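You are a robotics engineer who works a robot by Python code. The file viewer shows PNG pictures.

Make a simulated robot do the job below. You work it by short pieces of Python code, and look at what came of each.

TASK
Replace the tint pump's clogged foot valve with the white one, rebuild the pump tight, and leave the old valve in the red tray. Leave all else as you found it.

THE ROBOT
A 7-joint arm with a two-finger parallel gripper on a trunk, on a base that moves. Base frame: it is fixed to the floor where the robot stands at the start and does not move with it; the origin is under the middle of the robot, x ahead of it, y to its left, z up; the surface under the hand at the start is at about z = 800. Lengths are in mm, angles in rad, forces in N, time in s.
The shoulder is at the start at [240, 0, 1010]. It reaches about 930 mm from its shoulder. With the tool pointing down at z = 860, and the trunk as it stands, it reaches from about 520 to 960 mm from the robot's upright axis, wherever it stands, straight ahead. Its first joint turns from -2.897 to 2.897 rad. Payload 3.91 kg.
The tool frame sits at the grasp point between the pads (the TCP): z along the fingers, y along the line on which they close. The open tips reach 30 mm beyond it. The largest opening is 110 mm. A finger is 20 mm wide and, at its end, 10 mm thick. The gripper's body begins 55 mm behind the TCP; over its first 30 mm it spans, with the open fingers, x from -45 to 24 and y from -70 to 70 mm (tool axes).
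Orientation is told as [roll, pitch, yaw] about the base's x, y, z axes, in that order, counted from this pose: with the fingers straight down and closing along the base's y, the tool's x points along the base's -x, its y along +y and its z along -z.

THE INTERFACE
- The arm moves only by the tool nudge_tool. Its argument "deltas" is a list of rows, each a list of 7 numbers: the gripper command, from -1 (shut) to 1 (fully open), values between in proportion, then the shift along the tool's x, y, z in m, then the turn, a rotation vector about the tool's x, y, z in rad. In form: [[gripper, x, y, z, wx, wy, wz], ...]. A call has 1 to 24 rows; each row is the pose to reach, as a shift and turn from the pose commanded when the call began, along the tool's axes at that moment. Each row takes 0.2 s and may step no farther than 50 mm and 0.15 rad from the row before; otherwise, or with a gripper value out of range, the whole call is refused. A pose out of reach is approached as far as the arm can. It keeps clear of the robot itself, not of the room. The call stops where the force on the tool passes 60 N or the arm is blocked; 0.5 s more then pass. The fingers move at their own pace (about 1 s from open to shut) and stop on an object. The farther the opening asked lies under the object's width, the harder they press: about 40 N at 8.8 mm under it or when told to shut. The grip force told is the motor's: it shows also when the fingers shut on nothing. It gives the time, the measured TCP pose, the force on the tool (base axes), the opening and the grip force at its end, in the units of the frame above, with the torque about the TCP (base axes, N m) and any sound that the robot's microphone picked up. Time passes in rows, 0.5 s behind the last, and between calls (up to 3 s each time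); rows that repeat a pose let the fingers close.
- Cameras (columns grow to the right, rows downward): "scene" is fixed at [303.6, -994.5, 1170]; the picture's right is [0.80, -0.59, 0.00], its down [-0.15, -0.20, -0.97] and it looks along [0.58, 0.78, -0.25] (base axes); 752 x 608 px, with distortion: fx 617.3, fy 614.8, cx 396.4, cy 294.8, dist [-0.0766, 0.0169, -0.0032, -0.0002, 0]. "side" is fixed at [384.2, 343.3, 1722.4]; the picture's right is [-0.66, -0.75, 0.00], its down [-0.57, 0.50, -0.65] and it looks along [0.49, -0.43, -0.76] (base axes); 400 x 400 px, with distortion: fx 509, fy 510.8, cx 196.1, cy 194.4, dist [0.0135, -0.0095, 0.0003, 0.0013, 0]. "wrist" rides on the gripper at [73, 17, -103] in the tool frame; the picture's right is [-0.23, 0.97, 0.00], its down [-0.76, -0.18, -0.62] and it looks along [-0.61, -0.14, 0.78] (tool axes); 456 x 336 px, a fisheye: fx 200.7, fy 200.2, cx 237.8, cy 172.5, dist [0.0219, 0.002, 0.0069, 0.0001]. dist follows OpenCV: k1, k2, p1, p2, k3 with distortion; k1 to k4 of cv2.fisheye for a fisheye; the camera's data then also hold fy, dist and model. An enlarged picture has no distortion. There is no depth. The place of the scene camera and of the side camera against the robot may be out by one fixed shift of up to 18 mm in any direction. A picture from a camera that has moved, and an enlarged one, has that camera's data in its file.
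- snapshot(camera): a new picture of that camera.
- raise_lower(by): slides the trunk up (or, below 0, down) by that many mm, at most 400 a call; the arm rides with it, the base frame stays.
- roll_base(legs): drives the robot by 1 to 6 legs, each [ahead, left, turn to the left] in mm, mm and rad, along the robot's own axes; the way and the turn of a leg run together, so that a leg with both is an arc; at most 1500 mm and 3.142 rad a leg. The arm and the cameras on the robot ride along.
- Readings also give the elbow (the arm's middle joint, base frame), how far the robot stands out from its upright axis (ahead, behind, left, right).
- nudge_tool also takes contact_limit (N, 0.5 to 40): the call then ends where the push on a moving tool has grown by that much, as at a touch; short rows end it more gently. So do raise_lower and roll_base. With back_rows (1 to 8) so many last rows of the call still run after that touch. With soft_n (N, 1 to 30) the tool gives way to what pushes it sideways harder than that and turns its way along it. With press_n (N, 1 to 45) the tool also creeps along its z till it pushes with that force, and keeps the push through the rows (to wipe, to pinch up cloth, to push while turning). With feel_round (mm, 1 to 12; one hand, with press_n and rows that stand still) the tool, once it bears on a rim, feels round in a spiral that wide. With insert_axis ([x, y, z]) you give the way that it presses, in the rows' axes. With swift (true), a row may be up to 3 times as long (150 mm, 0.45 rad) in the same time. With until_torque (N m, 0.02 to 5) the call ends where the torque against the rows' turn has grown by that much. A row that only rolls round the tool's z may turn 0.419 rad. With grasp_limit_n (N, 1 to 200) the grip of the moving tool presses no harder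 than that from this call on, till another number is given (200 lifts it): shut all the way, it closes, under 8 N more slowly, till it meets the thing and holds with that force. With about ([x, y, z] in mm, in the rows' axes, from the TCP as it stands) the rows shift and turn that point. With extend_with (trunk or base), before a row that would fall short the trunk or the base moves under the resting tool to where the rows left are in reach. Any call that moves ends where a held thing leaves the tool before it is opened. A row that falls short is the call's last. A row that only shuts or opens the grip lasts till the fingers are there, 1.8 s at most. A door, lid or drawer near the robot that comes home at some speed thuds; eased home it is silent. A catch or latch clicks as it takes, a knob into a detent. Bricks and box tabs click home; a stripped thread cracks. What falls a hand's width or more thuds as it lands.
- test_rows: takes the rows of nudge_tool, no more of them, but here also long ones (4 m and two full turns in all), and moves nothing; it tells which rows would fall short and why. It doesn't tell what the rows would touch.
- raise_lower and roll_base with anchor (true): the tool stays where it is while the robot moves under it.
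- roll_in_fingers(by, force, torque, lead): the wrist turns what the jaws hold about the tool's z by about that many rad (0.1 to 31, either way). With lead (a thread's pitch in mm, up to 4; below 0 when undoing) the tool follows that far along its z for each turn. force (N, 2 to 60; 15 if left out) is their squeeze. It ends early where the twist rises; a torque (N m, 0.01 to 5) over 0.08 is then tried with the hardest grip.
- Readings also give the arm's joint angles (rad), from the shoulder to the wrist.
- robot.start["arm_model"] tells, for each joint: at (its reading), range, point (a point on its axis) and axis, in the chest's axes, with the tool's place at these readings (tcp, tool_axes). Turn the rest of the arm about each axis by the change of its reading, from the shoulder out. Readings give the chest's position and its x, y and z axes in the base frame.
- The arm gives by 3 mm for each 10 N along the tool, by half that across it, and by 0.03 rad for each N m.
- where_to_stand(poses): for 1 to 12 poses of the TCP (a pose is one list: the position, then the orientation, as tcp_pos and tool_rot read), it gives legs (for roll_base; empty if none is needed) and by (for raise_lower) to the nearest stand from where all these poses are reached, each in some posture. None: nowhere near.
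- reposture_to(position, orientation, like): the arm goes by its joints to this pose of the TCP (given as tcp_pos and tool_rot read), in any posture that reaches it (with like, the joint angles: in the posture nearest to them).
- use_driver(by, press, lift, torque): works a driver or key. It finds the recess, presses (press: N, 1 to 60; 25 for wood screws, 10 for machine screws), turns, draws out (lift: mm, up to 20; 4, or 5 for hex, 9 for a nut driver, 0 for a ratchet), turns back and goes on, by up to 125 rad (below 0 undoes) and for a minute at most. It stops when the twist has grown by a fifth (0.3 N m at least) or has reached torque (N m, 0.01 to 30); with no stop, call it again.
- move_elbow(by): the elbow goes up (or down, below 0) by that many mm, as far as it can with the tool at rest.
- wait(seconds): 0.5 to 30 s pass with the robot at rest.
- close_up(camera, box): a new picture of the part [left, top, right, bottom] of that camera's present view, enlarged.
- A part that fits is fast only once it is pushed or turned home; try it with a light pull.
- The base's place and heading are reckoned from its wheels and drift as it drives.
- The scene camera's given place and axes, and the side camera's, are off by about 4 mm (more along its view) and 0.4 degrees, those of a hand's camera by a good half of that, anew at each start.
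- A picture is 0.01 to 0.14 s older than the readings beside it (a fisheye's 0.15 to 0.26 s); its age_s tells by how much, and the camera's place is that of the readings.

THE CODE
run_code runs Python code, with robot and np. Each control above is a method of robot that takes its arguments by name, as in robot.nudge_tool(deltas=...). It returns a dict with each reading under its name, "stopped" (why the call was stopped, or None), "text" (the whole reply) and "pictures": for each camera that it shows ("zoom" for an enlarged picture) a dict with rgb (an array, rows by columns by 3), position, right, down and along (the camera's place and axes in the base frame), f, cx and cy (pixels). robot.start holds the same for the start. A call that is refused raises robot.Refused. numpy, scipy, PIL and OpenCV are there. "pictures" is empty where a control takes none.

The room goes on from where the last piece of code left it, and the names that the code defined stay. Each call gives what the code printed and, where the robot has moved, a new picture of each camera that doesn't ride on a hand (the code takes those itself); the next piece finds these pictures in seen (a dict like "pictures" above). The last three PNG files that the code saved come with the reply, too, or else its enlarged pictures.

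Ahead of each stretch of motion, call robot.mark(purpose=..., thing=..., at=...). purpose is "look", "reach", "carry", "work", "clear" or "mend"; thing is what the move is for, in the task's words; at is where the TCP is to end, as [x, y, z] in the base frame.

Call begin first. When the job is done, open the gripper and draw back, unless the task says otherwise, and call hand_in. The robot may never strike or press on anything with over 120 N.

Request:
begin()

```text
The code runs in /workdir/runs/start0.
time: 0.0
tcp_pos: [652.0, -139.9, 1068.9]
tool_rot: [0.0, 0.0, 0.001]
ft_force: [-0.3, 0.5, -0.2]
wrist_torque: [0.03, -0.02, -0.03]
finger_gap: 109.8
grip_force: 0.0
joint angles: [-0.653, 1.936, 1.154, 1.778, 1.107, 1.873, 1.868]
elbow: [524.2, 176.9, 1154.4]
trunk travel left (down, up): [-525.0, 157.0]
robot x, y, heading: [-0.4, -2.9, -0.002]
stands out: [697.0, 340.0, 340.0, 340.0]
chest position: [140.4, 0.3, 1009.2]
chest axes: [[1.0, 0.0, 0.0], [0.0, 1.0, 0.0], [0.0, 0.0, 1.0]]
at 0 s; pictures: scene, side
```

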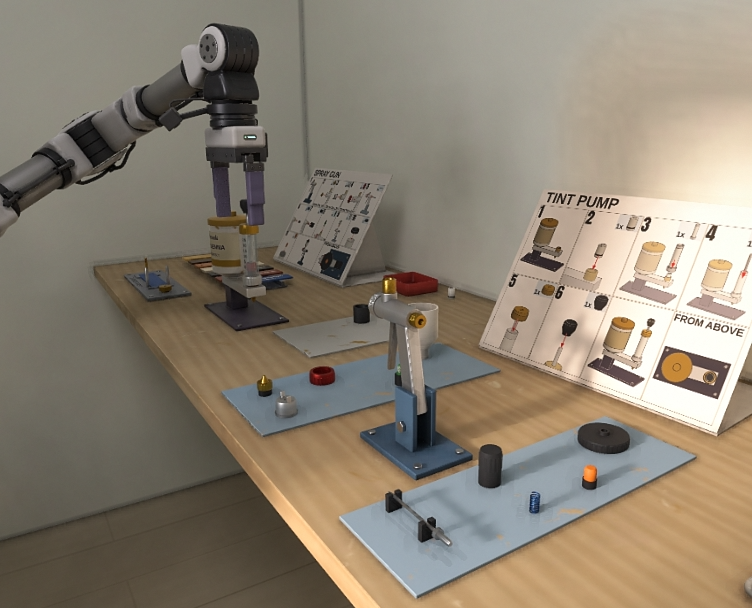

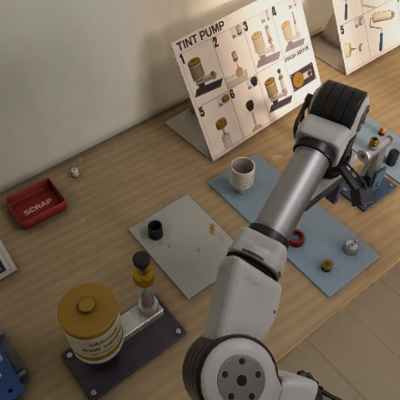

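```python
import pprint
from PIL import Image
print({k:(v if k!='pictures' else list(v.keys())) for k,v in robot.start.items()})
def save(p,name):
    Image.fromarray(np.asarray(p['rgb']).astype(np.uint8)).save(name)
r=robot.close_up(camera='scene',box=[470,170,752,440]); print(r['text']); save(r['pictures']['zoom'],'a.png')
r=robot.close_up(camera='scene',box=[170,190,320,340]); save(r['pictures']['zoom'],'b.png')
r=robot.close_up(camera='side',box=[30,230,200,400]); save(r['pictures']['zoom'],'c.png')
print({k:v for k,v in r['pictures']['zoom'].items() if k!='rgb'}, r['pictures']['zoom']['rgb'].shape)
```

```text
{'stopped': None, 'text': 'time: 0.0\ntcp_pos: [652.0, -139.9, 1068.9]\ntool_rot: [0.0, 0.0, 0.001]\nft_force: [-0.3, 0.5, -0.2]\nwrist_torque: [0.03, -0.02, -0.03]\nfinger_gap: 109.8\ngrip_force: 0.0\njoint angles: [-0.653, 1.936, 1.154, 1.778, 1.107, 1.873, 1.868]\nelbow: [524.2, 176.9, 1154.4]\ntrunk travel left (down, up): [-525.0, 157.0]\nrobot x, y, heading: [-0.4, -2.9, -0.002]\nstands out: [697.0, 340.0, 340.0, 340.0]\nchest position: [140.4, 0.3, 1009.2]\nchest axes: [[1.0, 0.0, 0.0], [0.0, 1.0, 0.0], [0.0, 0.0, 1.0]]', 'time': 0.0, 'tcp_pos': [652.0, -139.9, 1068.9], 'tool_rot': [0.0, 0.0, 0.001], 'ft_force': [-0.3, 0.5, -0.2], 'wrist_torque': [0.03, -0.02, -0.03], 'finger_gap': 109.8, 'grip_force': 0.0, 'joint angles': [-0.653, 1.936, 1.154, 1.778, 1.107, 1.873, 1.868], 'elbow': [524.2, 176.9, 1154.4], 'trunk travel left (down, up)': [-525.0, 157.0], 'robot x, y, heading': [-0.4, -2.9, -0.002], 'stands out': [697.0, 340.0, 340.0, 340.0], 'chest position': [140.4, 0.3, 1009.2], 'chest axes': [[1.0, 0.0, 0.0], [0.0, 1.0, 0.0], [0.0, 0.0, 1.0]], 'pictures': ['scene', 'wrist', 'side'], 'arm_model': {'at': [-0.6531, 1.93557, 1.15331, 1.77814, 1.10724, 1.87204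, 1.86698], 'range': [[-2.86234, 2.86234], [-1.15192, 2.16421], [-2.56563, 2.56563], [0.03491, 2.56563], [-2.86234, 2.86234], [-2.00713, 2.00713], [-3.00197, 3.00197]], 'point': [[100.0, 0.0, 100.0], [100.0, 0.0, 0.0], [180.1, 61.3, 38.5], [382.7, 175.7, 141.8], [443.5, 84.1, 191.1], [511.7, -139.5, 263.8], [511.7, -139.5, 193.8]], 'axis': [[0.0, 0.0, -1.0], [0.6076, -0.7942, 0.0], [0.742, 0.5677, 0.3567], [0.5053, -0.1238, -0.854], [0.2784, -0.9133, 0.2972], [0.9566, 0.2916, 0.0], [0.0001, -0.0004, -1.0]], 'slides': [False, False, False, False, False, False, False], 'tcp': [511.7, -139.6, 58.8], 'tool_axes': [[-1.0, 0.0003, -0.0001], [0.0003, 1.0, -0.0004], [0.0001, -0.0004, -1.0]]}}
2.17 times; it has an f, cx and cy of its own
{'position': array([ 384.2,  343.3, 1722.4]), 'right': array([-0.6611, -0.7503,  0.    ]), 'down': array([-0.5721,  0.5041, -0.6469]), 'along': array([ 0.4854, -0.4277, -0.7625]), 'f': 1197.6, 'cx': 390.7, 'cy': -82.4, 'age_s': 0.128} (400, 400, 3)
at 0 s; pictures: a.png, b.png, c.png
```

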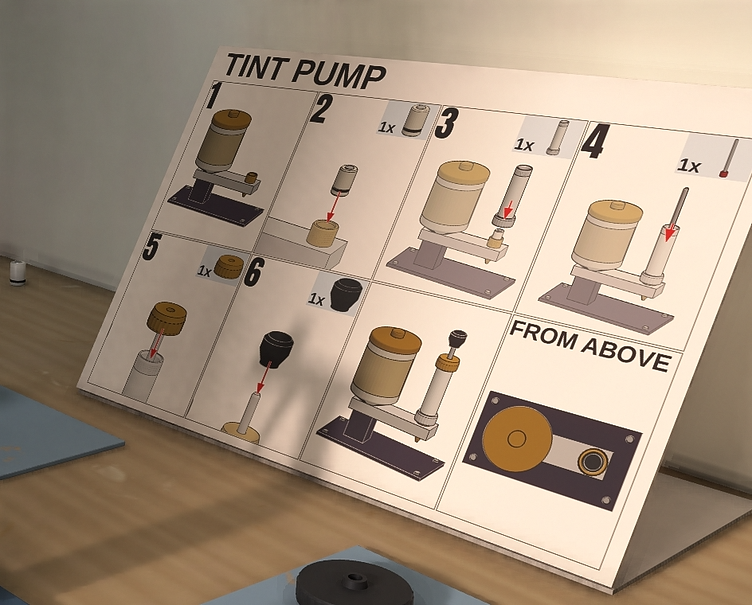

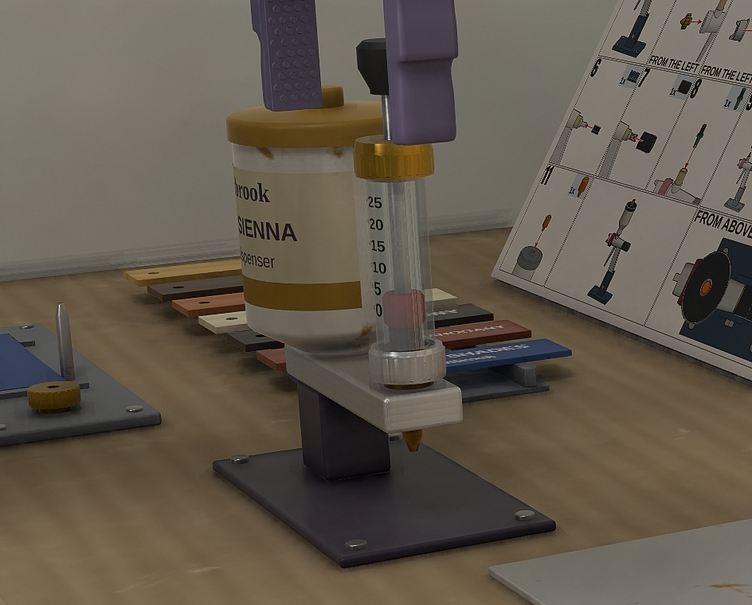

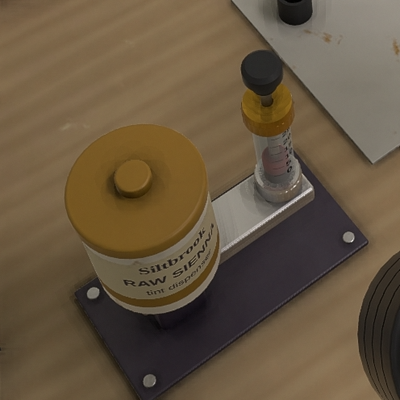

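```python
def cu(cam,box,name=None):
    r=robot.close_up(camera=cam,box=box); p=r['pictures']['zoom']
    if name: save(p,name)
    return p
cu('scene',[560,200,680,300],'a.png')
cu('scene',[650,210,752,310],'b.png')
cu('scene',[495,270,615,370],'c.png')
```

```text
at 0 s; pictures: a.png, b.png, c.png
```

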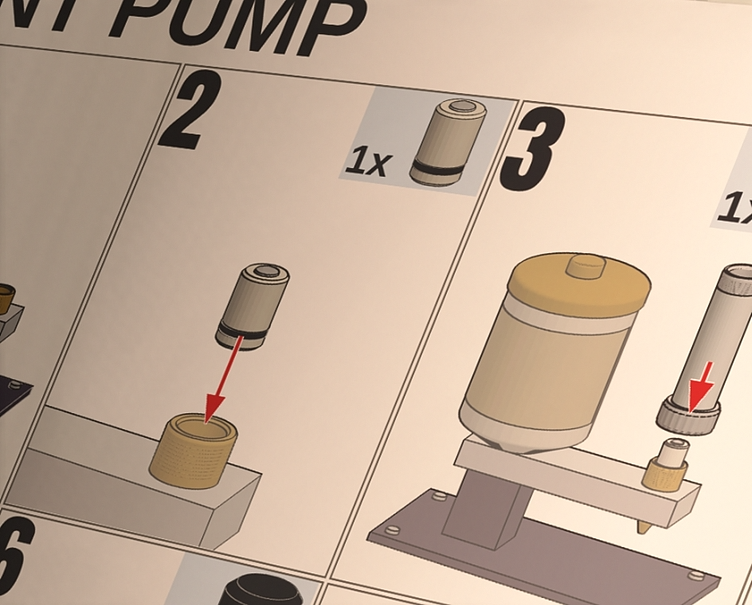

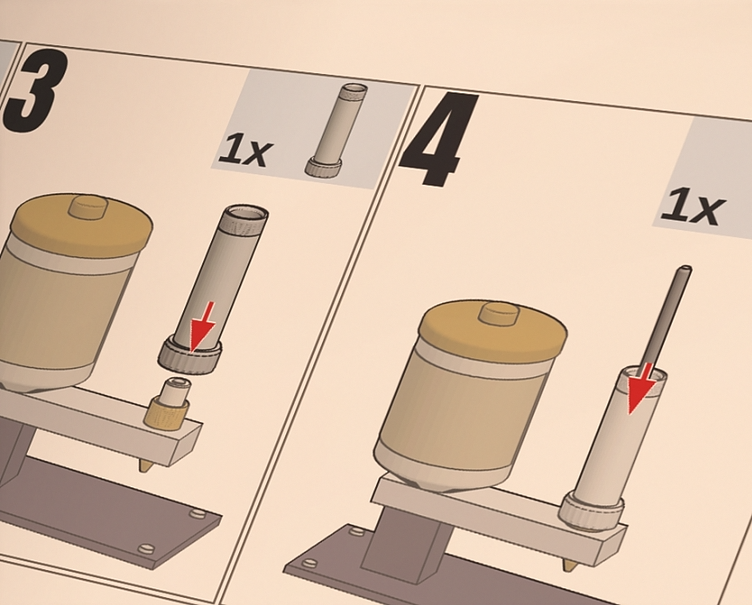

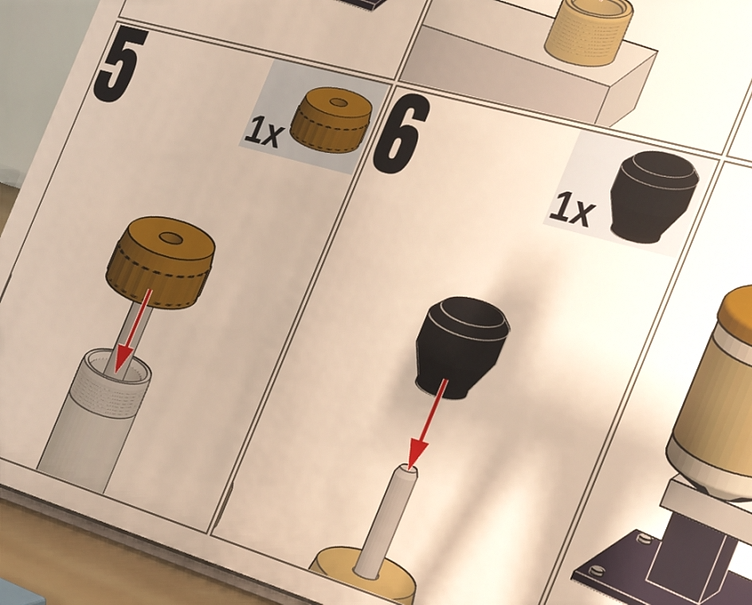

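```python
cu('scene',[215,200,295,310],'a.png')
cu('scene',[330,260,470,340],'b.png')
cu('side',[120,190,240,310],'c.png')
```

```text
at 0 s; pictures: a.png, b.png, c.png
```

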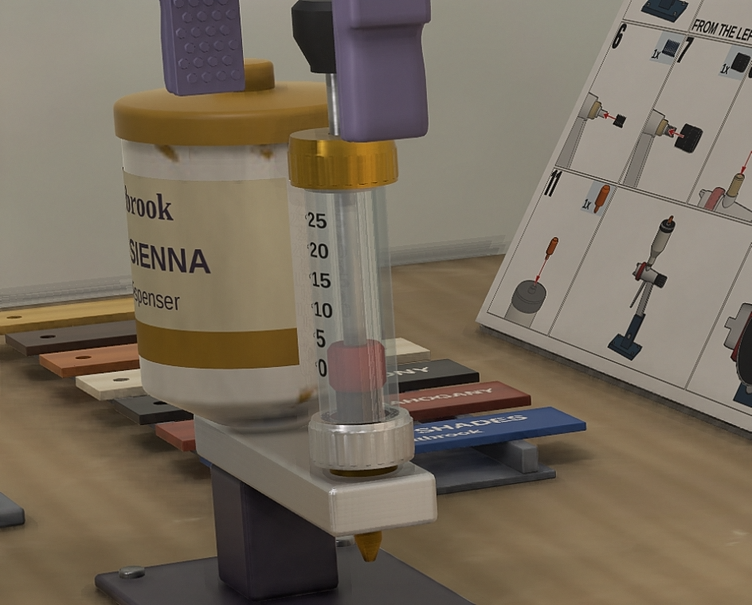

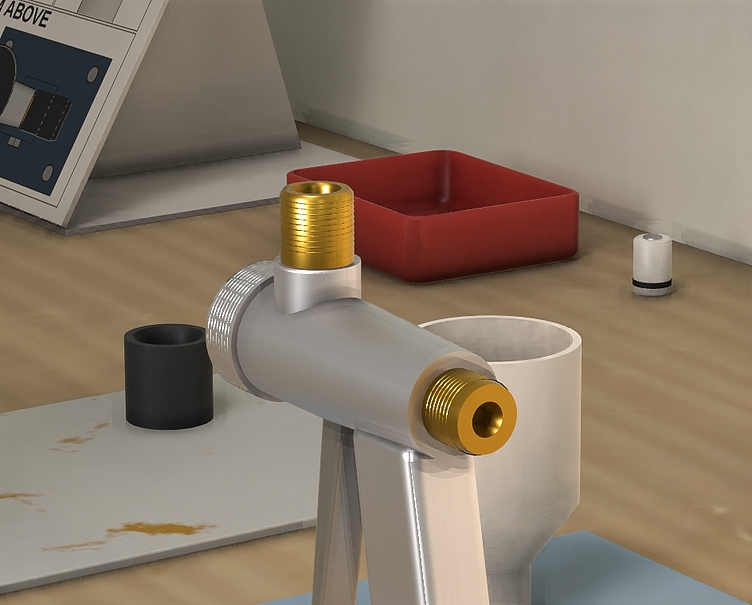

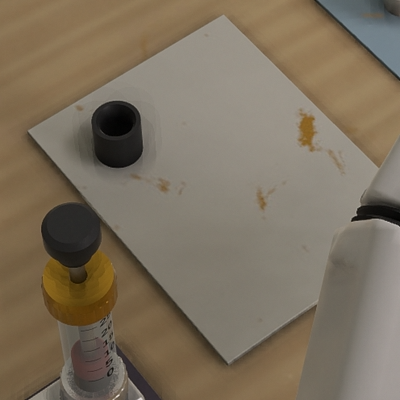

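```python
P={}
P['s1']=cu('scene',[195,205,320,306],'a.png')
P['d1']=cu('side',[110,245,180,315],'b.png')
save(robot.start['pictures']['wrist'],'c.png')
for k in P: print({a:b for a,b in P[k].items() if a!='rgb'})
print({a:b for a,b in robot.start['pictures']['wrist'].items() if a!='rgb'})
```

```text
{'position': array([ 303.6, -994.5, 1170. ]), 'right': array([ 0.8041, -0.5946,  0.    ]), 'down': array([-0.1492, -0.2017, -0.968 ]), 'along': array([ 0.5755,  0.7783, -0.2509]), 'f': 3654.1, 'cx': 1203.4, 'cy': 536.8, 'age_s': 0.072}
{'position': array([ 384.2,  343.3, 1722.4]), 'right': array([-0.6611, -0.7503,  0.    ]), 'down': array([-0.5721,  0.5041, -0.6469]), 'along': array([ 0.4854, -0.4277, -0.7625]), 'f': 2909.3, 'cx': 492.2, 'cy': -287.4, 'age_s': 0.128}
{'position': array([ 579.5, -122.3, 1171.3]), 'right': array([ 2.268e-01,  9.740e-01, -1.000e-04]), 'down': array([ 0.762 , -0.1773,  0.6229]), 'along': array([ 0.6066, -0.1413, -0.7823]), 'f': 200.7, 'cx': 237.8, 'cy': 172.5, 'fy': 200.2, 'dist': array([0.0219, 0.002 , 0.0069, 0.0001]), 'model': 'fisheye', 'age_s': 0.259}
at 0 s; pictures: a.png, b.png, c.png
```

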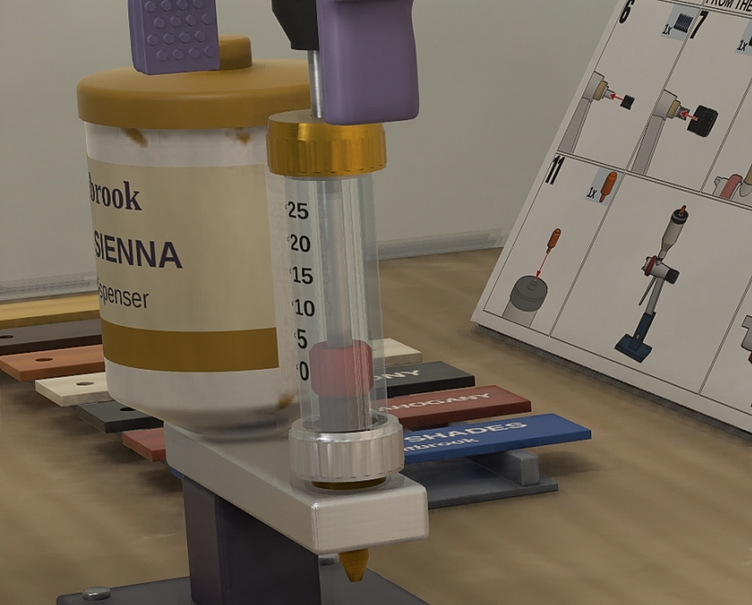

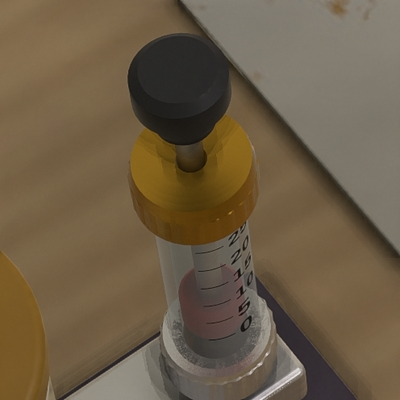

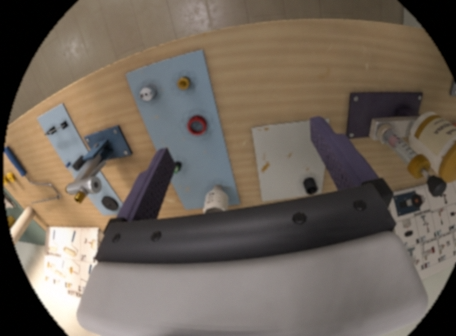

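```python
import cv2
def ray(p,u,v):
    f=p['f']; fy=p.get('fy',f)
    if 'dist' in p and p.get('dist') is not None:
        K=np.array([[f,0,p['cx']],[0,fy,p['cy']],[0,0,1.]])
        pt=np.array([[[u,v]]],float)
        if p.get('model')=='fisheye':
            x,y=cv2.fisheye.undistortPoints(pt,K,np.array(p['dist'],float))[0,0]
        else:
            x,y=cv2.undistortPoints(pt,K,np.array(p['dist'],float))[0,0]
    else:
        x=(u-p['cx'])/f; y=(v-p['cy'])/fy
    d=np.array(p['along'])+x*np.array(p['right'])+y*np.array(p['down'])
    return np.array(p['position'],float), d/np.linalg.norm(d)
def tri(*rays):
    A=np.zeros((3,3)); b=np.zeros(3)
    for o,d in rays:
        M=np.eye(3)-np.outer(d,d); A+=M; b+=M@o
    X=np.linalg.solve(A,b)
    return X.round(1), [round(float(np.linalg.norm(np.cross(X-o,d))),1) for o,d in rays]
def onz(r,z):
    o,d=r; return (o+d*(z-o[2])/d[2]).round(1)
def proj(p,X):
    X=np.atleast_2d(np.array(X,float))-np.array(p['position'])
    c=np.stack([X@np.array(p['right']),X@np.array(p['down']),X@np.array(p['along'])],1)
    f=p['f']; fy=p.get('fy',f)
    K=np.array([[f,0,p['cx']],[0,fy,p['cy']],[0,0,1.]])
    if 'dist' in p and p.get('dist') is not None:
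        if p.get('model')=='fisheye':
            return cv2.fisheye.projectPoints(c[None],np.zeros(3),np.zeros(3),K,np.array(p['dist'],float))[0][0]
        return cv2.projectPoints(c,np.zeros(3),np.zeros(3),K,np.array(p['dist'],float))[0][:,0]
    return np.stack([f*c[:,0]/c[:,2]+p['cx'],fy*c[:,1]/c[:,2]+p['cy']],1)
print('cap top',tri(ray(P['s1'],326,119),ray(P['d1'],191,159)))
P['s2']=cu('scene',[385,240,485,320],'a.png')
P['d2']=cu('side',[0,155,100,255],'b.png')
P['w0']=cu('wrist',[336,80,456,210],'c.png')
print({a:b for a,b in P['w0'].items() if a!='rgb'})
```

```text
cap top (array([ 772.9,  116. , 1004.8]), [0.6, 0.6])
{'position': array([ 579.5, -122.3, 1171.3]), 'right': array([ 2.268e-01,  9.740e-01, -1.000e-04]), 'down': array([ 0.762 , -0.1773,  0.6229]), 'along': array([ 0.6066, -0.1413, -0.7823]), 'f': 186.1, 'cx': 56.7, 'cy': 399.0, 'age_s': 0.259}
at 0 s; pictures: a.png, b.png, c.png
```

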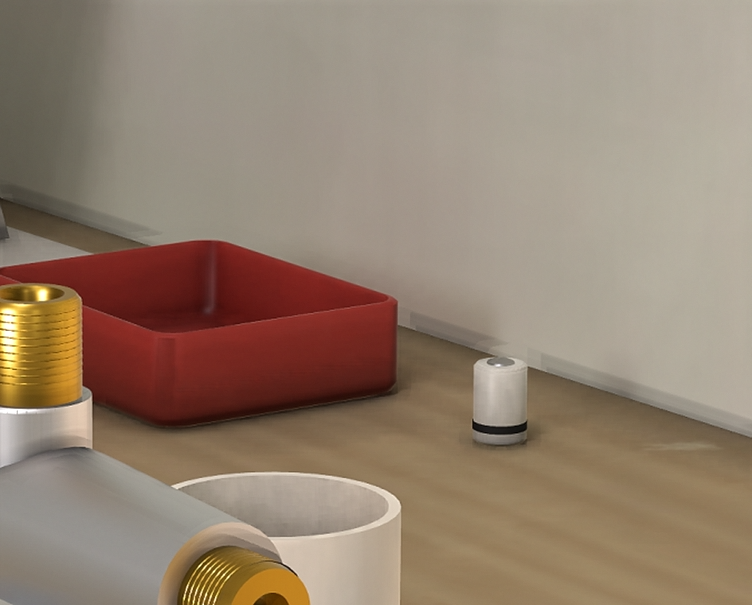

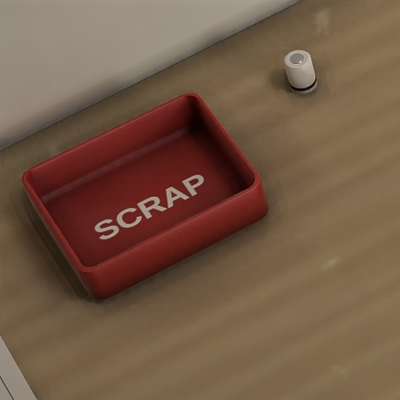

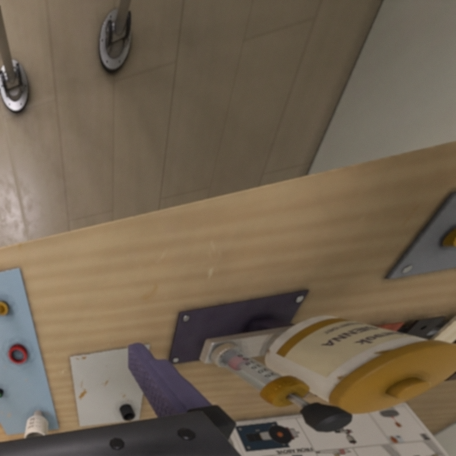

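```python
print('valve top',tri(ray(P['s2'],500,363),ray(P['d2'],297,59)))
print('valve bot',tri(ray(P['s2'],499.5,438),ray(P['d2'],303,83)))
print('tray far-left',tri(ray(P['s2'],210,241),ray(P['d2'],24,175)))
print('tray far-right',tri(ray(P['s2'],394,298),ray(P['d2'],194,94)))
print('tray near-right',tri(ray(P['s2'],165,336),ray(P['d2'],260,182)))
print('tray near-left',onz(ray(P['d2'],84,271),828))
def zat(p,u,v,xy):
    o,d=ray(p,u,v); t=((np.array(xy)-o[:2])@d[:2])/(d[:2]@d[:2]); return (o+t*d).round(1)
xy=[772.9,116]
for n,u,v in [('cap top',326,119),('cap bot',327,168),('piston top',341,345),('piston bot',342,392),('collar top',346,426),('collar bot',347,470),('boss bot',347,481),('knob bot',312,47),('nozzle',355,581)]:
    print(n,zat(P['s1'],u,v,xy))
dist=np.dot(np.array([772.9,116,1000])-P['s1']['position'],P['s1']['along']); print(dist/3654*np.array([119,84,114,63,15]))
P['s3']=cu('scene',[225,180,305,260],'a.png')
P['s4']=cu('scene',[270,290,395,391],'b.png')
P['d4']=cu('side',[120,190,240,310],'c.png')
print('knob top',zat(P['d1'],178,69,xy))
```

```text
valve top (array([1200. ,   12. ,  836.5]), [1.8, 1.8])
valve bot (array([1200.9,   11.9,  813.7]), [1.3, 1.3])
tray far-left (array([1220.2,  178.3,  841.9]), [1.6, 1.6])
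tray far-right (array([1210.7,   74.3,  842.9]), [2.3, 2.3])
tray near-right (array([1127.6,   81.4,  842.1]), [1.4, 1.4])
tray near-left [1147.   184.6  828. ]
cap top [ 773.4  115.8 1005.1]
cap bot [772.8 116.  989.2]
piston top [773.8 115.6 931. ]
piston bot [773.2 115.9 915.3]
collar top [773.8 115.6 903.8]
collar bot [773.3 115.8 889. ]
boss bot [773.1 115.9 885.2]
knob bot [ 770.6  117.  1028.3]
nozzle [773.7 115.7 851. ]
[38.33263238 27.05832874 36.72201757 20.29374655  4.83184442]
knob top [ 772.8  115.8 1050.3]
at 0 s; pictures: a.png, b.png, c.png
```

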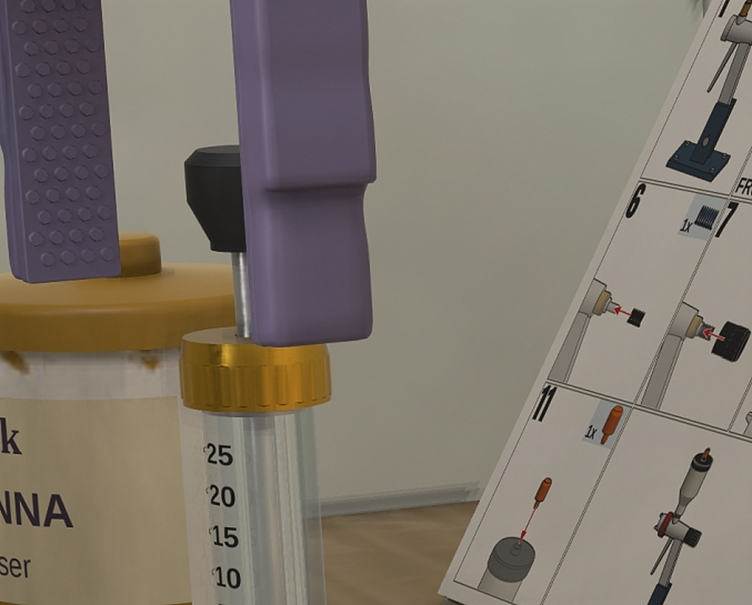

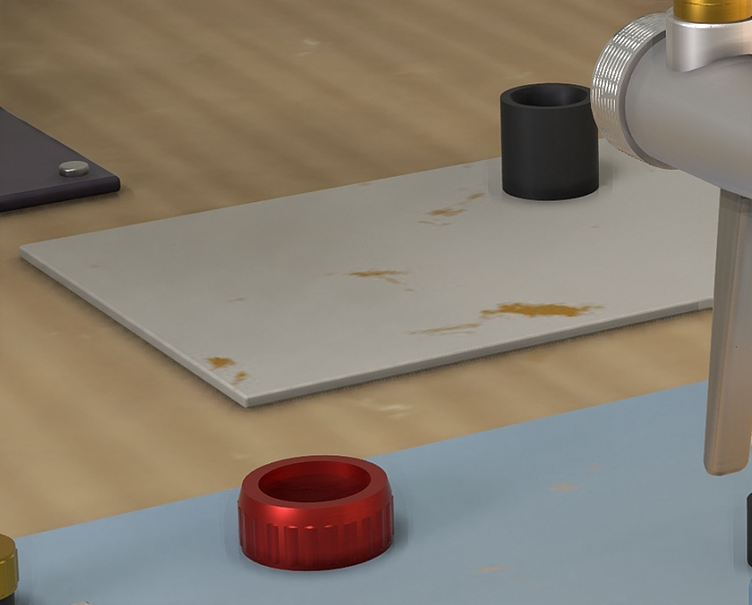

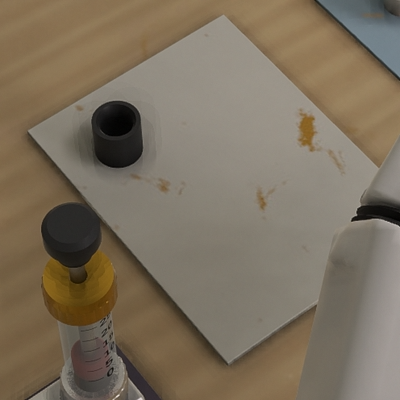

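```python
T=np.array([652,-139.9,1068.9])
for sy in (55,-55,-65,65):
    print(sy,proj(P['s3'],[T+[-10,sy,-30],T+[10,sy,-30]]).round(0).tolist())
print('holder top',tri(ray(P['s4'],549,96),ray(P['d4'],116,118)))
print('mat near-left',tri(ray(P['s4'],20,247),ray(P['d4'],230,362)))
print('mat far-left',onz(ray(P['d4'],28,131),815),'far right',onz(ray(P['d4'],224,15),815),'near right',onz(ray(P['s4'],247,400),815))
P['w1']=cu('wrist',[230,100,340,210],'a.png')
P['w2']=cu('wrist',[120,45,230,155],'b.png')
P['d5']=cu('side',[280,200,390,310],'c.png')
```

```text
55 [[37.0, 339.0], [132.0, 330.0]]
-55 [[259.0, 406.0], [360.0, 396.0]]
-65 [[281.0, 413.0], [383.0, 403.0]]
65 [[19.0, 333.0], [113.0, 325.0]]
holder top (array([935.6, -24.2, 847.2]), [0.5, 0.5])
mat near-left (array([768.2,  24.2, 814.8]), [0.7, 0.7])
mat far-left [985.4  13.  815. ] far right [ 976.  -150.3  815. ] near right [ 759.4 -139.8  815. ]
at 0 s; pictures: a.png, b.png, c.png
```

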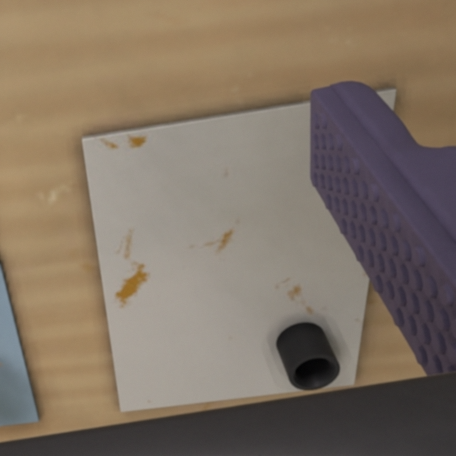

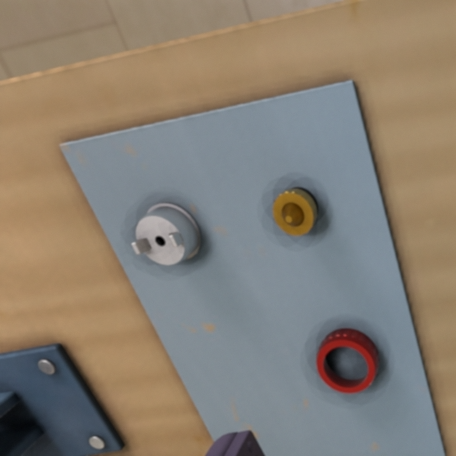

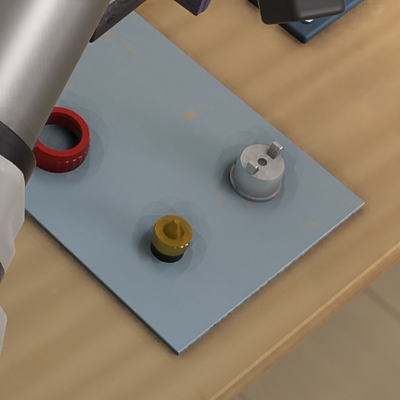

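```python
from scipy.optimize import least_squares
obs=[([768.2,24.2,814.8],ray(P['w1'],396,89)),([759.4,-139.8,815],ray(P['w1'],83,138)),([976,-150.3,815],ray(P['w1'],120,410)),([985.4,13,815],ray(P['w1'],354,385)),([935.6,-24.2,847.2],ray(P['w1'],314,372)),
 (onz(ray(P['d5'],178,352),815),ray(P['w2'],352,81)),(onz(ray(P['d5'],364,203),815),ray(P['w2'],60,144)),([772.8,115.8,1050.3],ray(P['w0'],335,419))]
def res(s):
    r=[]
    for X,(o,d) in obs: r+=list(np.cross(np.array(X)+s-o,d))
    return r
f=least_squares(res,[0,0,0]); print(f.x, np.round(f.fun,1).reshape(-1,3))
for sy in (55,-55,-65,65):
    print(sy,proj(P['s3'],[T+[-10,sy,-30]-f.x,T+[10,sy,-30]-f.x]).round(0).tolist())
P['d6']=cu('side',[50,270,140,360],'a.png')
P['s6']=cu('scene',[195,270,295,340],'b.png')
```

```text
[  0.043947     3.41521233 -11.25047116] [[ 1.2 -0.5  0.4]
 [ 1.8  0.4  0.9]
 [-0.2  0.7 -0.3]
 [ 0.2 -1.1 -0.2]
 [ 0.2  1.2  0.5]
 [-2.1 -0.9  0.1]
 [-2.  -1.1  0.7]
 [-0.8  1.3  1.3]]
55 [[39.0, 285.0], [134.0, 277.0]]
-55 [[263.0, 347.0], [364.0, 338.0]]
-65 [[285.0, 353.0], [387.0, 344.0]]
65 [[21.0, 280.0], [115.0, 272.0]]
at 0 s; pictures: a.png, b.png
```

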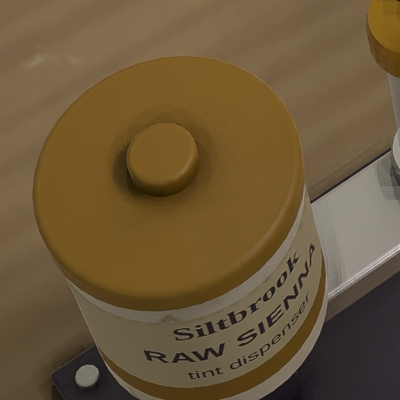

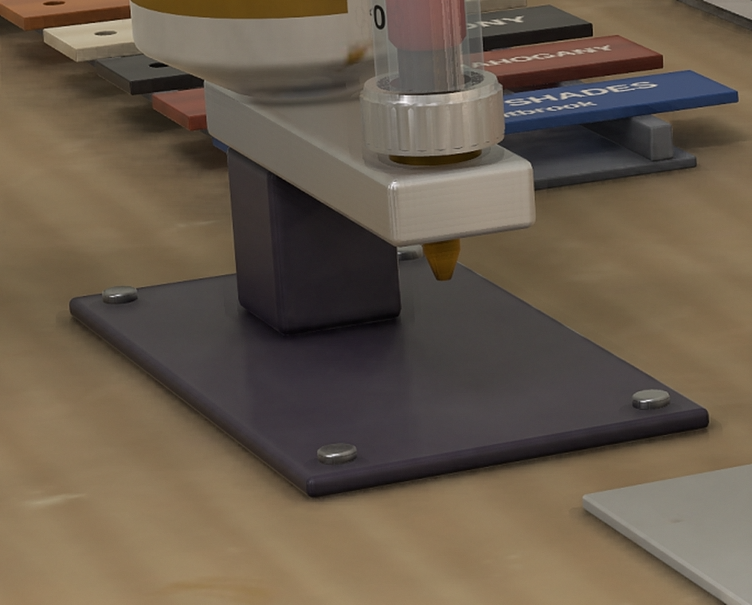

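```python
S=np.array([-0.5,3.4,-11.3])
X,_=tri(ray(P['s1'],218,40),ray(P['d6'],160,153)); print('lid knob',X+S)
print('lid rim',zat(P['s1'],200,85,X[:2])+S)
d=np.dot(np.array([X[0],X[1],1005])-P['d6']['position'],P['d6']['along']); print('lid dia',270*d/P['d6']['f'])
d=np.dot(np.array([772.8,116,1046])-P['d1']['position'],P['d1']['along']); print('knob dia',103*d/P['d1']['f'])
d=np.dot(np.array([772.8,116,1000])-P['d1']['position'],P['d1']['along']); print('cap dia',128*d/P['d1']['f'])
d=np.dot(np.array([1200,12,825])-P['s2']['position'],P['s2']['along']); print('valve dia',54*d/P['s2']['f'])
d=np.dot(np.array([935.6,-24.2,847])-P['s4']['position'],P['s4']['along']); print('holder dia',np.array([98,75])*d/P['s4']['f'])
for n,u,v in [('knob top',240,150),('knob wide top',240,160),('knob wide bot',240,200),('knob bot',240,250)]:
    print(n,zat(P['s3'],u,v,xy)+S)
print(robot.where_to_stand(poses=[[772,119,1030,0,0,0],[772,119,880,0,0,0],[1200,15,830,0,0,0],[1170,133,840,0,0,0]])['text'])
print(robot.where_to_stand(poses=[[772,119,1130,0,0,0],[772,119,880,0,0,0],[1200,15,830,0,-0.4,0],[1170,133,840,0,-0.4,0]])['text'])
save(cu('scene',[0,200,400,608]),'a.png')
save(robot.start['pictures']['side'],'b.png')
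```

```text
lid knob [ 778.7  223.9 1008.2]
lid rim [773.  226.1 993.5]
lid dia 94.39466981840675
knob dia 28.379527016808165
cap dia 36.81095081291032
valve dia 16.143125614807143
holder dia [32.1260618  24.58627179]
knob top [ 772.1  119.5 1041.6]
knob wide top [ 772.   119.6 1039.1]
knob wide bot [ 771.4  119.8 1029.1]
knob bot [ 770.7  120.1 1016.5]
legs: [[375.0, -75.0, 0.0]]
by: -100.0
legs: [[300.0, -75.0, 0.0]]
by: 0.0
at 0 s; pictures: scene, side, a.png, b.png
```

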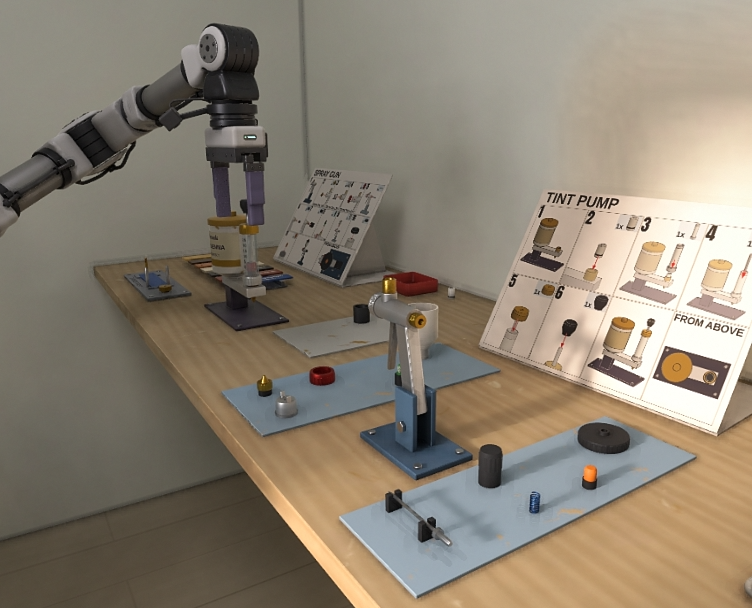

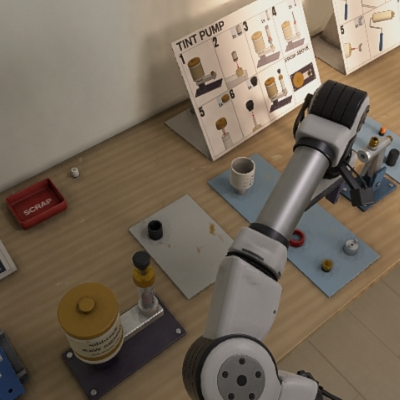

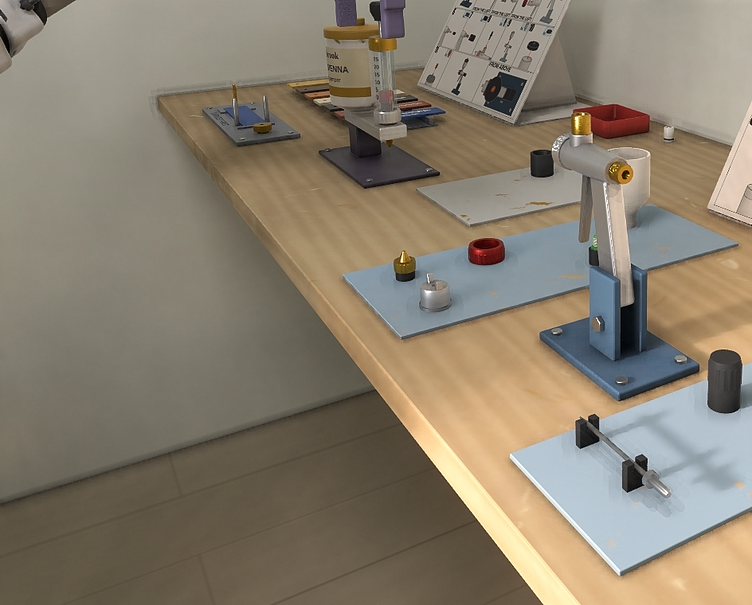

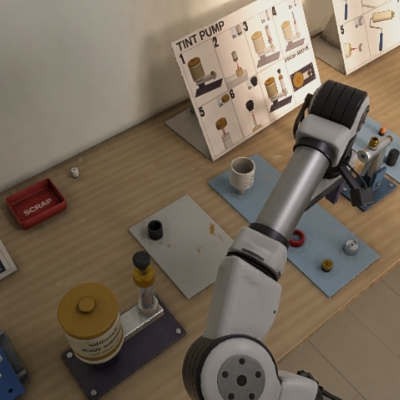

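```python
sc=seen['scene']; sd=seen['side']; wr=robot.start['pictures']['wrist']
zt=812
print('wall s2',[ (onz(ray(P['s2'],u,v),zt)+S).tolist() for u,v in [(420,333),(600,390),(750,437),(100,228)]])
print('wall d2',[ (onz(ray(P['d2'],u,v),zt)+S).tolist() for u,v in [(0,152),(150,76),(298,0)]])
print('edge',[ (onz(ray(sc,u,v),zt)+S).tolist() for u,v in [(95,264),(200,389),(377,604)]])
print('edge side',[ (onz(ray(sd,u,v),zt)+S).tolist() for u,v in [(398,267),(280,358)]])
print('card tint',[ (onz(ray(sd,u,v),zt)+S).tolist() for u,v in [(213,160),(165,123),(322,86)]])
print('card top',tri(ray(sd,172,42),ray(sc,543,190)))
print('card gun',[ (onz(ray(sc,u,v),zt)+S).tolist() for u,v in [(343,287),(272,260),(398,273)]])
print('cup',tri(ray(sd,243,165),ray(sc,423,306)))
save(cu('wrist',[60,0,400,120]),'a.png')
save(cu('side',[200,200,400,400]),'b.png')
```

```text
wall s2 [[1276.6, 139.70000000000002, 800.7], [1272.2, 47.699999999999996, 800.7], [1269.3, -22.0, 800.7], [1289.2, 333.59999999999997, 800.7]]
wall d2 [[1271.3, 178.9, 800.7], [1266.6, 81.9, 800.7], [1262.4, -20.8, 800.7]]
edge [[627.6, 926.8, 800.7], [565.3, -153.9, 800.7], [528.8, -660.0, 800.7]]
edge side [[536.3, -349.1, 800.7], [565.9, -19.5, 800.7]]
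card tint [[1019.4, -269.40000000000003, 800.7], [1204.3, -266.0, 800.7], [1029.2, -700.8000000000001, 800.7]]
card top (array([1160.9, -269.6, 1078.2]), [0.4, 0.4])
card gun [[1064.9, 257.5, 800.7], [1072.5, 670.1, 800.7], [1266.6, 304.7, 800.7]]
cup (array([ 903.4, -252.5,  902.8]), [2.1, 2.1])
at 0 s; pictures: a.png, b.png
```

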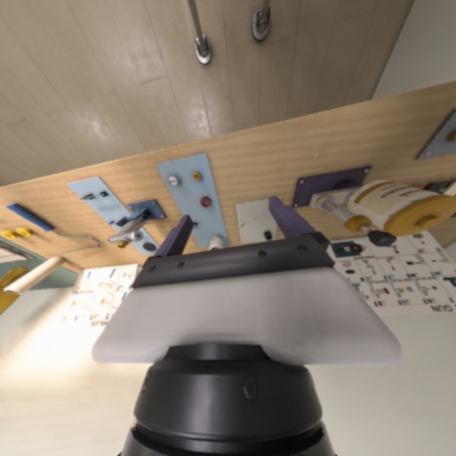

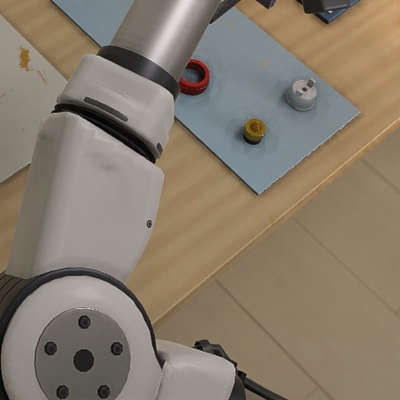

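```python
from scipy.spatial.transform import Rotation as Ro
AM=robot.start['arm_model']
R0=np.diag([-1.,1,-1])
def Rof(rpy): return Ro.from_euler('xyz',rpy).as_matrix()@R0
def rpyof(R): return Ro.from_matrix(R@R0.T).as_euler('xyz')
def Rt(az,tilt): return Rof([0,-tilt,az])
def fk(q,chest):
    R=np.eye(3); t=np.zeros(3); pts=[]
    for i in range(7):
        a=np.array(AM['axis'][i]); a=a/np.linalg.norm(a); p=np.array(AM['point'][i])
        pts.append(R@p+t+chest)
        Ri=Ro.from_rotvec(a*(q[i]-AM['at'][i])).as_matrix()
        t=t+R@(p-Ri@p); R=R@Ri
    return R@np.array(AM['tcp'])+t+chest, R@np.array(AM['tool_axes']).T, pts
lo,hi=np.array(AM['range']).T
def ik(p,R,chest,q0,w=0.02):
    def f(q):
        P_,R_,pts=fk(q,chest)
        return np.r_[(P_-p)/100,Ro.from_matrix(R_@R.T).as_rotvec()*2,w*(q-q0)]
    s=least_squares(f,np.clip(q0,lo+1e-3,hi-1e-3),bounds=(lo,hi))
    P_,R_,pts=fk(s.x,chest)
    return s.x,np.linalg.norm(P_-p),pts[3]
AX=np.array([772.3,119.4])
def tip(G,az,tilt,e):
    R=Rt(az,tilt); return np.array(G,float)-e*R[:,2],R
seq=[('side0',tip([*AX,887],0.6,0.9,22)),('side1',tip([*AX,887],1.1,0.9,22)),('side2',tip([*AX,887],1.6,0.9,22)),('cap',tip([*AX,986],1.2,0,20)),('capup',tip([*AX,1030],1.2,0,20)),('mat',tip([830,-60,912],1.2,0,20)),('old',tip([*AX,898],1.3,0.45,25)),('tray',tip([1165,115,822],0.2,0.45,25)),('new',tip([1200,15,820],0.1,0.45,25)),('ins',tip([*AX,898],1.3,0.45,25))]
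for bx,by,dz in [(200,0,110),(200,-80,110),(200,-80,150),(200,-140,110)]:
    ch=np.array([140.4+bx,by,1009.2+dz]); q=np.array(AM['at']); print(bx,by,dz)
    for n,(p,R) in seq:
        q,e,el=ik(p,R,ch,q); print('  ',n,q.round(2),round(e,1),el.round(0))
```

```text
200 0 110
   side0 [-1.22  1.65  2.    2.57  2.58  1.8   1.06] 45.9 [ 596.  326. 1134.]
   side1 [-1.04  1.74  1.99  2.57  2.26  2.01  0.52] 1.1 [ 649.  292. 1164.]
   side2 [-0.89  1.81  1.98  2.31  1.79  2.01  0.14] 0.0 [ 689.  253. 1190.]
   cap [-1.45  1.5   1.26  2.28  1.42  1.85  1.1 ] 0.0 [ 517.  353. 1105.]
   capup [-1.43  1.57  1.16  2.24  1.31  1.9   1.09] 0.0 [ 524.  352. 1131.]
   mat [-0.93  1.45  1.45  2.18  1.61  1.74  0.7 ] 0.0 [ 683.  265. 1079.]
   old [-1.3   1.62  1.64  2.46  1.88  1.84  0.71] 0.0 [ 570.  338. 1136.]
   tray [-0.74  1.48  1.68  1.17  1.91  1.08  2.41] 0.1 [ 729.  214. 1081.]
   new [-0.51  1.46  1.66  0.99  1.89  1.07  2.46] 0.0 [ 770.  143. 1077.]
   ins [-1.3   1.69  1.66  2.46  1.85  1.77  0.69] 0.0 [ 571.  335. 1160.]
200 -80 110
   side0 [-1.73  1.58  1.93  2.57  2.72  1.39  1.49] 37.7 [ 415.  281. 1108.]
   side1 [-1.46  1.48  1.9   2.57  2.64  2.01  1.03] 1.1 [ 515.  272. 1077.]
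   side2 [-1.15  1.76  1.95  2.33  2.01  2.01  0.38] 0.0 [ 617.  231. 1175.]
   cap [-1.59  1.49  1.26  2.17  1.46  1.88  1.35] 0.0 [ 468.  280. 1099.]
   capup [-1.56  1.55  1.17  2.13  1.37  1.92  1.34] 0.0 [ 475.  280. 1125.]
   mat [-1.14  1.42  1.44  2.2   1.62  1.77  0.9 ] 0.0 [ 623.  228. 1069.]
   old [-1.53  1.58  1.62  2.41  1.97  1.78  0.99] 0.0 [ 490.  278. 1122.]
   tray [-0.81  1.43  1.6   1.06  1.9   1.08  2.62] 0.1 [ 712.  153. 1067.]
   new [-0.61  1.43  1.59  0.96  1.9   1.07  2.62] 0.0 [ 752.   95. 1067.]
   ins [-1.53  1.5   1.59  2.41  2.01  1.86  1.03] 0.0 [ 489.  278. 1094.]
200 -80 150
   side0 [-1.41  1.96  2.3   2.57  2.86  1.28  0.91] 22.3 [ 522.  254. 1273.]
   side1 [-1.25  1.79  2.17  2.52  2.52  1.77  0.63] 0.0 [ 581.  248. 1218.]
   side2 [-1.13  1.67  2.03  2.29  2.11  2.01  0.36] 0.0 [ 623.  231. 1180.]
   cap [-1.61  1.44  1.35  2.2   1.55  1.82  1.37] 0.0 [ 461.  279. 1120.]
   capup [-1.59  1.5   1.26  2.17  1.45  1.87  1.35] 0.0 [ 468.  280. 1145.]
   mat [-1.15  1.34  1.52  2.2   1.73  1.75  0.92] 0.0 [ 616.  226. 1080.]
   old [-1.53  1.53  1.73  2.4   2.09  1.75  0.98] 0.0 [ 491.  278. 1139.]
   tray [-0.79  1.38  1.63  1.02  1.92  1.02  2.62] 0.1 [ 714.  146. 1089.]
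   new [-0.59  1.38  1.62  0.9   1.91  1.01  2.63] 0.0 [ 753.   87. 1088.]
   ins [-1.55  1.39  1.68  2.4   2.16  1.87  1.05] 0.0 [ 484.  273. 1092.]
200 -140 110
   side0 [-1.99  1.54  1.92  2.57  2.77  1.18  1.68] 10.3 [ 325.  202. 1096.]
   side1 [-1.69  1.37  1.85  2.53  2.78  1.88  1.33] 0.0 [ 432.  212. 1038.]
   side2 [-1.34  1.69  1.91  2.3   2.2   2.01  0.6 ] 0.0 [ 556.  201. 1149.]
   cap [-1.65  1.46  1.25  2.06  1.52  1.91  1.54] 0.0 [ 447.  220. 1089.]
   capup [-1.62  1.52  1.16  2.02  1.44  1.96  1.53] 0.0 [ 455.  221. 1115.]
   mat [-1.27  1.37  1.41  2.17  1.65  1.81  1.06] 0.0 [ 580.  187. 1053.]
   old [-1.66  1.52  1.59  2.34  2.04  1.76  1.21] 0.0 [ 443.  221. 1101.]
   tray [-0.83  1.39  1.52  0.93  1.89  1.08  2.8 ] 0.1 [ 706.   98. 1057.]
   new [-0.66  1.4   1.52  0.88  1.9   1.08  2.78] 0.0 [ 743.   49. 1058.]
   ins [-1.66  1.35  1.52  2.34  2.14  1.91  1.3 ] 0.0 [ 445.  213. 1042.]
at 0 s; pictures: none, as the robot has not moved
```

```python
from scipy.spatial.transform import Slerp
ST={'p':np.array(robot.start['tcp_pos'],float),'R':Rof(robot.start['tool_rot']),'g':1.0}
def gv(mm): return float(np.clip(mm/55.-1,-1,1))
def mkrows(poses,p0=None,R0_=None):
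    p0=ST['p'] if p0 is None else p0; Ra=ST['R'] if R0_ is None else R0_
    return [[float(g)]+list(map(float,Ra.T@(np.array(p)-p0)/1000))+list(map(float,Ro.from_matrix(Ra.T@R).as_rotvec())) for p,R,g in poses]
def path(wps,step=35,astep=0.11,blend=True,nmin=2,ease=True):
    # wps: list of (p,R,g); smooth path from commanded pose
    W=[(ST['p'],ST['R'],ST['g'])]+[(np.array(p,float),R,g) for p,R,g in wps]
    L=[0]
    for a,b in zip(W[:-1],W[1:]):
        L.append(L[-1]+max(np.linalg.norm(b[0]-a[0])/step,Ro.from_matrix(a[1].T@b[1]).magnitude()/astep,1e-3))
    L=np.array(L); n=max(nmin,int(np.ceil(L[-1]))+(2 if ease else 0))
    if ease and n>3:
        w=np.ones(n); w[0]=0.5; w[-1]=0.3; w[-2]=0.7
    else: w=np.ones(n)
    s=np.cumsum(w)/w.sum()*L[-1]; s[-1]=L[-1]
    sl=Slerp(L,Ro.from_matrix([w_[1] for w_ in W]))
    Ps=np.array([w_[0] for w_ in W]); G=[w_[2] for w_ in W]
    if blend and len(W)>2:
        from scipy.interpolate import PchipInterpolator
        pp=PchipInterpolator(L,Ps)(s)
    else: pp=np.stack([np.interp(s,L,Ps[:,i]) for i in range(3)],1)
    return [(pp[i],sl(min(s[i],L[-1])).as_matrix(),float(np.interp(s[i],L,G))) for i in range(n)]
def show(r):
    print({k:r.get(k) for k in ['time','stopped','tcp_pos','tool_rot','ft_force','wrist_torque','finger_gap','grip_force','joint angles','elbow']})
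def sync(r):
    ST['p']=np.array(r['tcp_pos'],float); ST['R']=Rof(r['tool_rot'])
def run(poses,quiet=False,**kw):
    global last
    for i in range(0,len(poses),24):
        ch=poses[i:i+24]
        r=robot.nudge_tool(deltas=mkrows(ch),**kw); last=r
        ST['g']=ch[-1][2]
        if r['stopped'] or 'press_n' in kw or 'soft_n' in kw:
            sync(r); print(r['text']); return r
        ST['p']=np.array(ch[-1][0],float); ST['R']=ch[-1][1]
    if not quiet: print(r['text'])
    return r
ch=np.array([140.4,0,1009.2]); q=np.array(AM['at'])
for n,(p,R) in [('pre',tip([*AX,887],0.4,0.9,90))]+[('az%.1f'%a,tip([*AX,887],a,0.9,22)) for a in (0.4,0.8,1.2,1.6)]:
    q,e,el=ik(p,R,ch,q); print('  ',n,p.round(0),q.round(2),round(e,1),el.round(0))
ps=[(*tip([*AX,887],0.45,0.9,90),0.1)]+[(*tip([*AX,887],a,0.9,22),0.1) for a in (0.45,0.9,1.3,1.6)]
print(robot.test_rows(deltas=mkrows(ps))['text'])
```

```text
pre [707.  92. 943.] [-1.31  1.71  1.42  2.4   2.27  1.52  1.61] 0.0 [ 366.  335. 1064.]
   az0.4 [756. 113. 901.] [-1.27  1.65  1.55  2.26  2.39  1.41  1.66] 0.0 [ 382.  332. 1038.]
   az0.8 [760. 107. 901.] [-1.05  1.66  1.57  2.14  2.36  1.79  1.34] 0.0 [ 449.  294. 1041.]
   az1.2 [766. 103. 901.] [-0.86  1.72  1.63  1.92  2.18  2.01  1.02] 0.0 [ 499.  247. 1062.]
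   az1.6 [773. 102. 901.] [-0.68  1.9   1.84  1.65  1.81  2.01  0.71] 0.0 [ 529.  189. 1117.]
every row is in reach
at 0 s; pictures: scene, side
```

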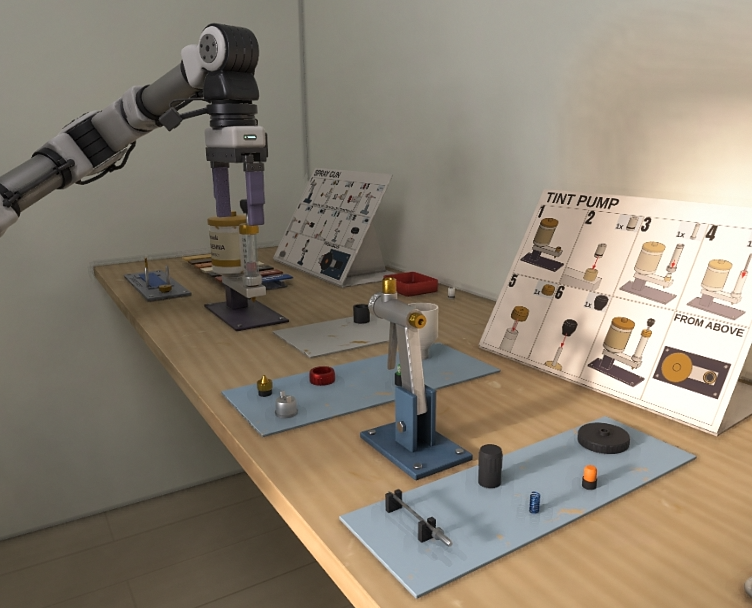

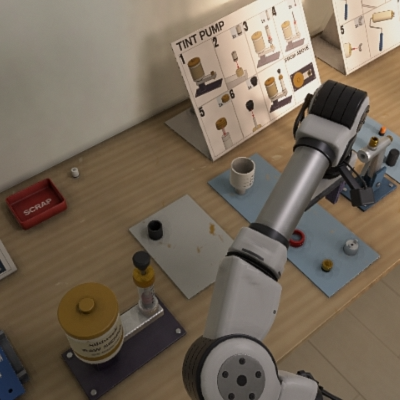

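```python
AZ,TI=0.45,0.95
p,R=tip([*AX,888],AZ,TI,85)
robot.mark(purpose='reach',thing='tint pump barrel collar',at=tip([*AX,888],AZ,TI,22)[0].round().tolist())
r=run(path([(p,R,gv(62))]))
W1=robot.snapshot(camera='wrist')['pictures']['wrist']; save(W1,'a.png')
uv=proj(W1,[[*AX,886],[*AX,986]]); print(uv)
u,v=uv[0]
Z1=cu('wrist',[int(u-55),int(v-40),int(u+55),int(v+70)],'b.png')
print(proj(Z1,[[*AX,874],[*AX,878],[*AX,893]]),Z1['f'])
```

```text
time: 3.2
tcp_pos: [710.5, 89.9, 937.4]
tool_rot: [-0.001, -0.949, 0.451]
ft_force: [0.4, 0.1, 1.1]
wrist_torque: [0.0, 0.01, 0.02]
finger_gap: 66.0
grip_force: 0.1
joint angles: [-1.278, 1.784, 1.496, 2.409, 2.323, 1.515, 1.477]
elbow: [374.1, 323.9, 1090.4]
joints allow a turn about the tool's z of: [0.873, -5.236]
trunk travel left (down, up): [-525.0, 157.0]
robot x, y, heading: [-0.4, -2.9, -0.002]
stands out: [756.0, 340.0, 395.0, 340.0]
chest position: [140.7, -1.5, 1010.7]
chest axes: [[1.0, 0.0, 0.0], [0.0, 1.0, 0.0], [0.0, 0.0, 1.0]]
[[237.81150148 109.95454967]
 [256.52168432 209.29512737]]
[[222.73115456 145.13877985]
 [225.6067852  160.61672125]
 [236.34845067 218.4332105 ]] 742.6
at 3 s; pictures: scene, side, a.png, b.png
```

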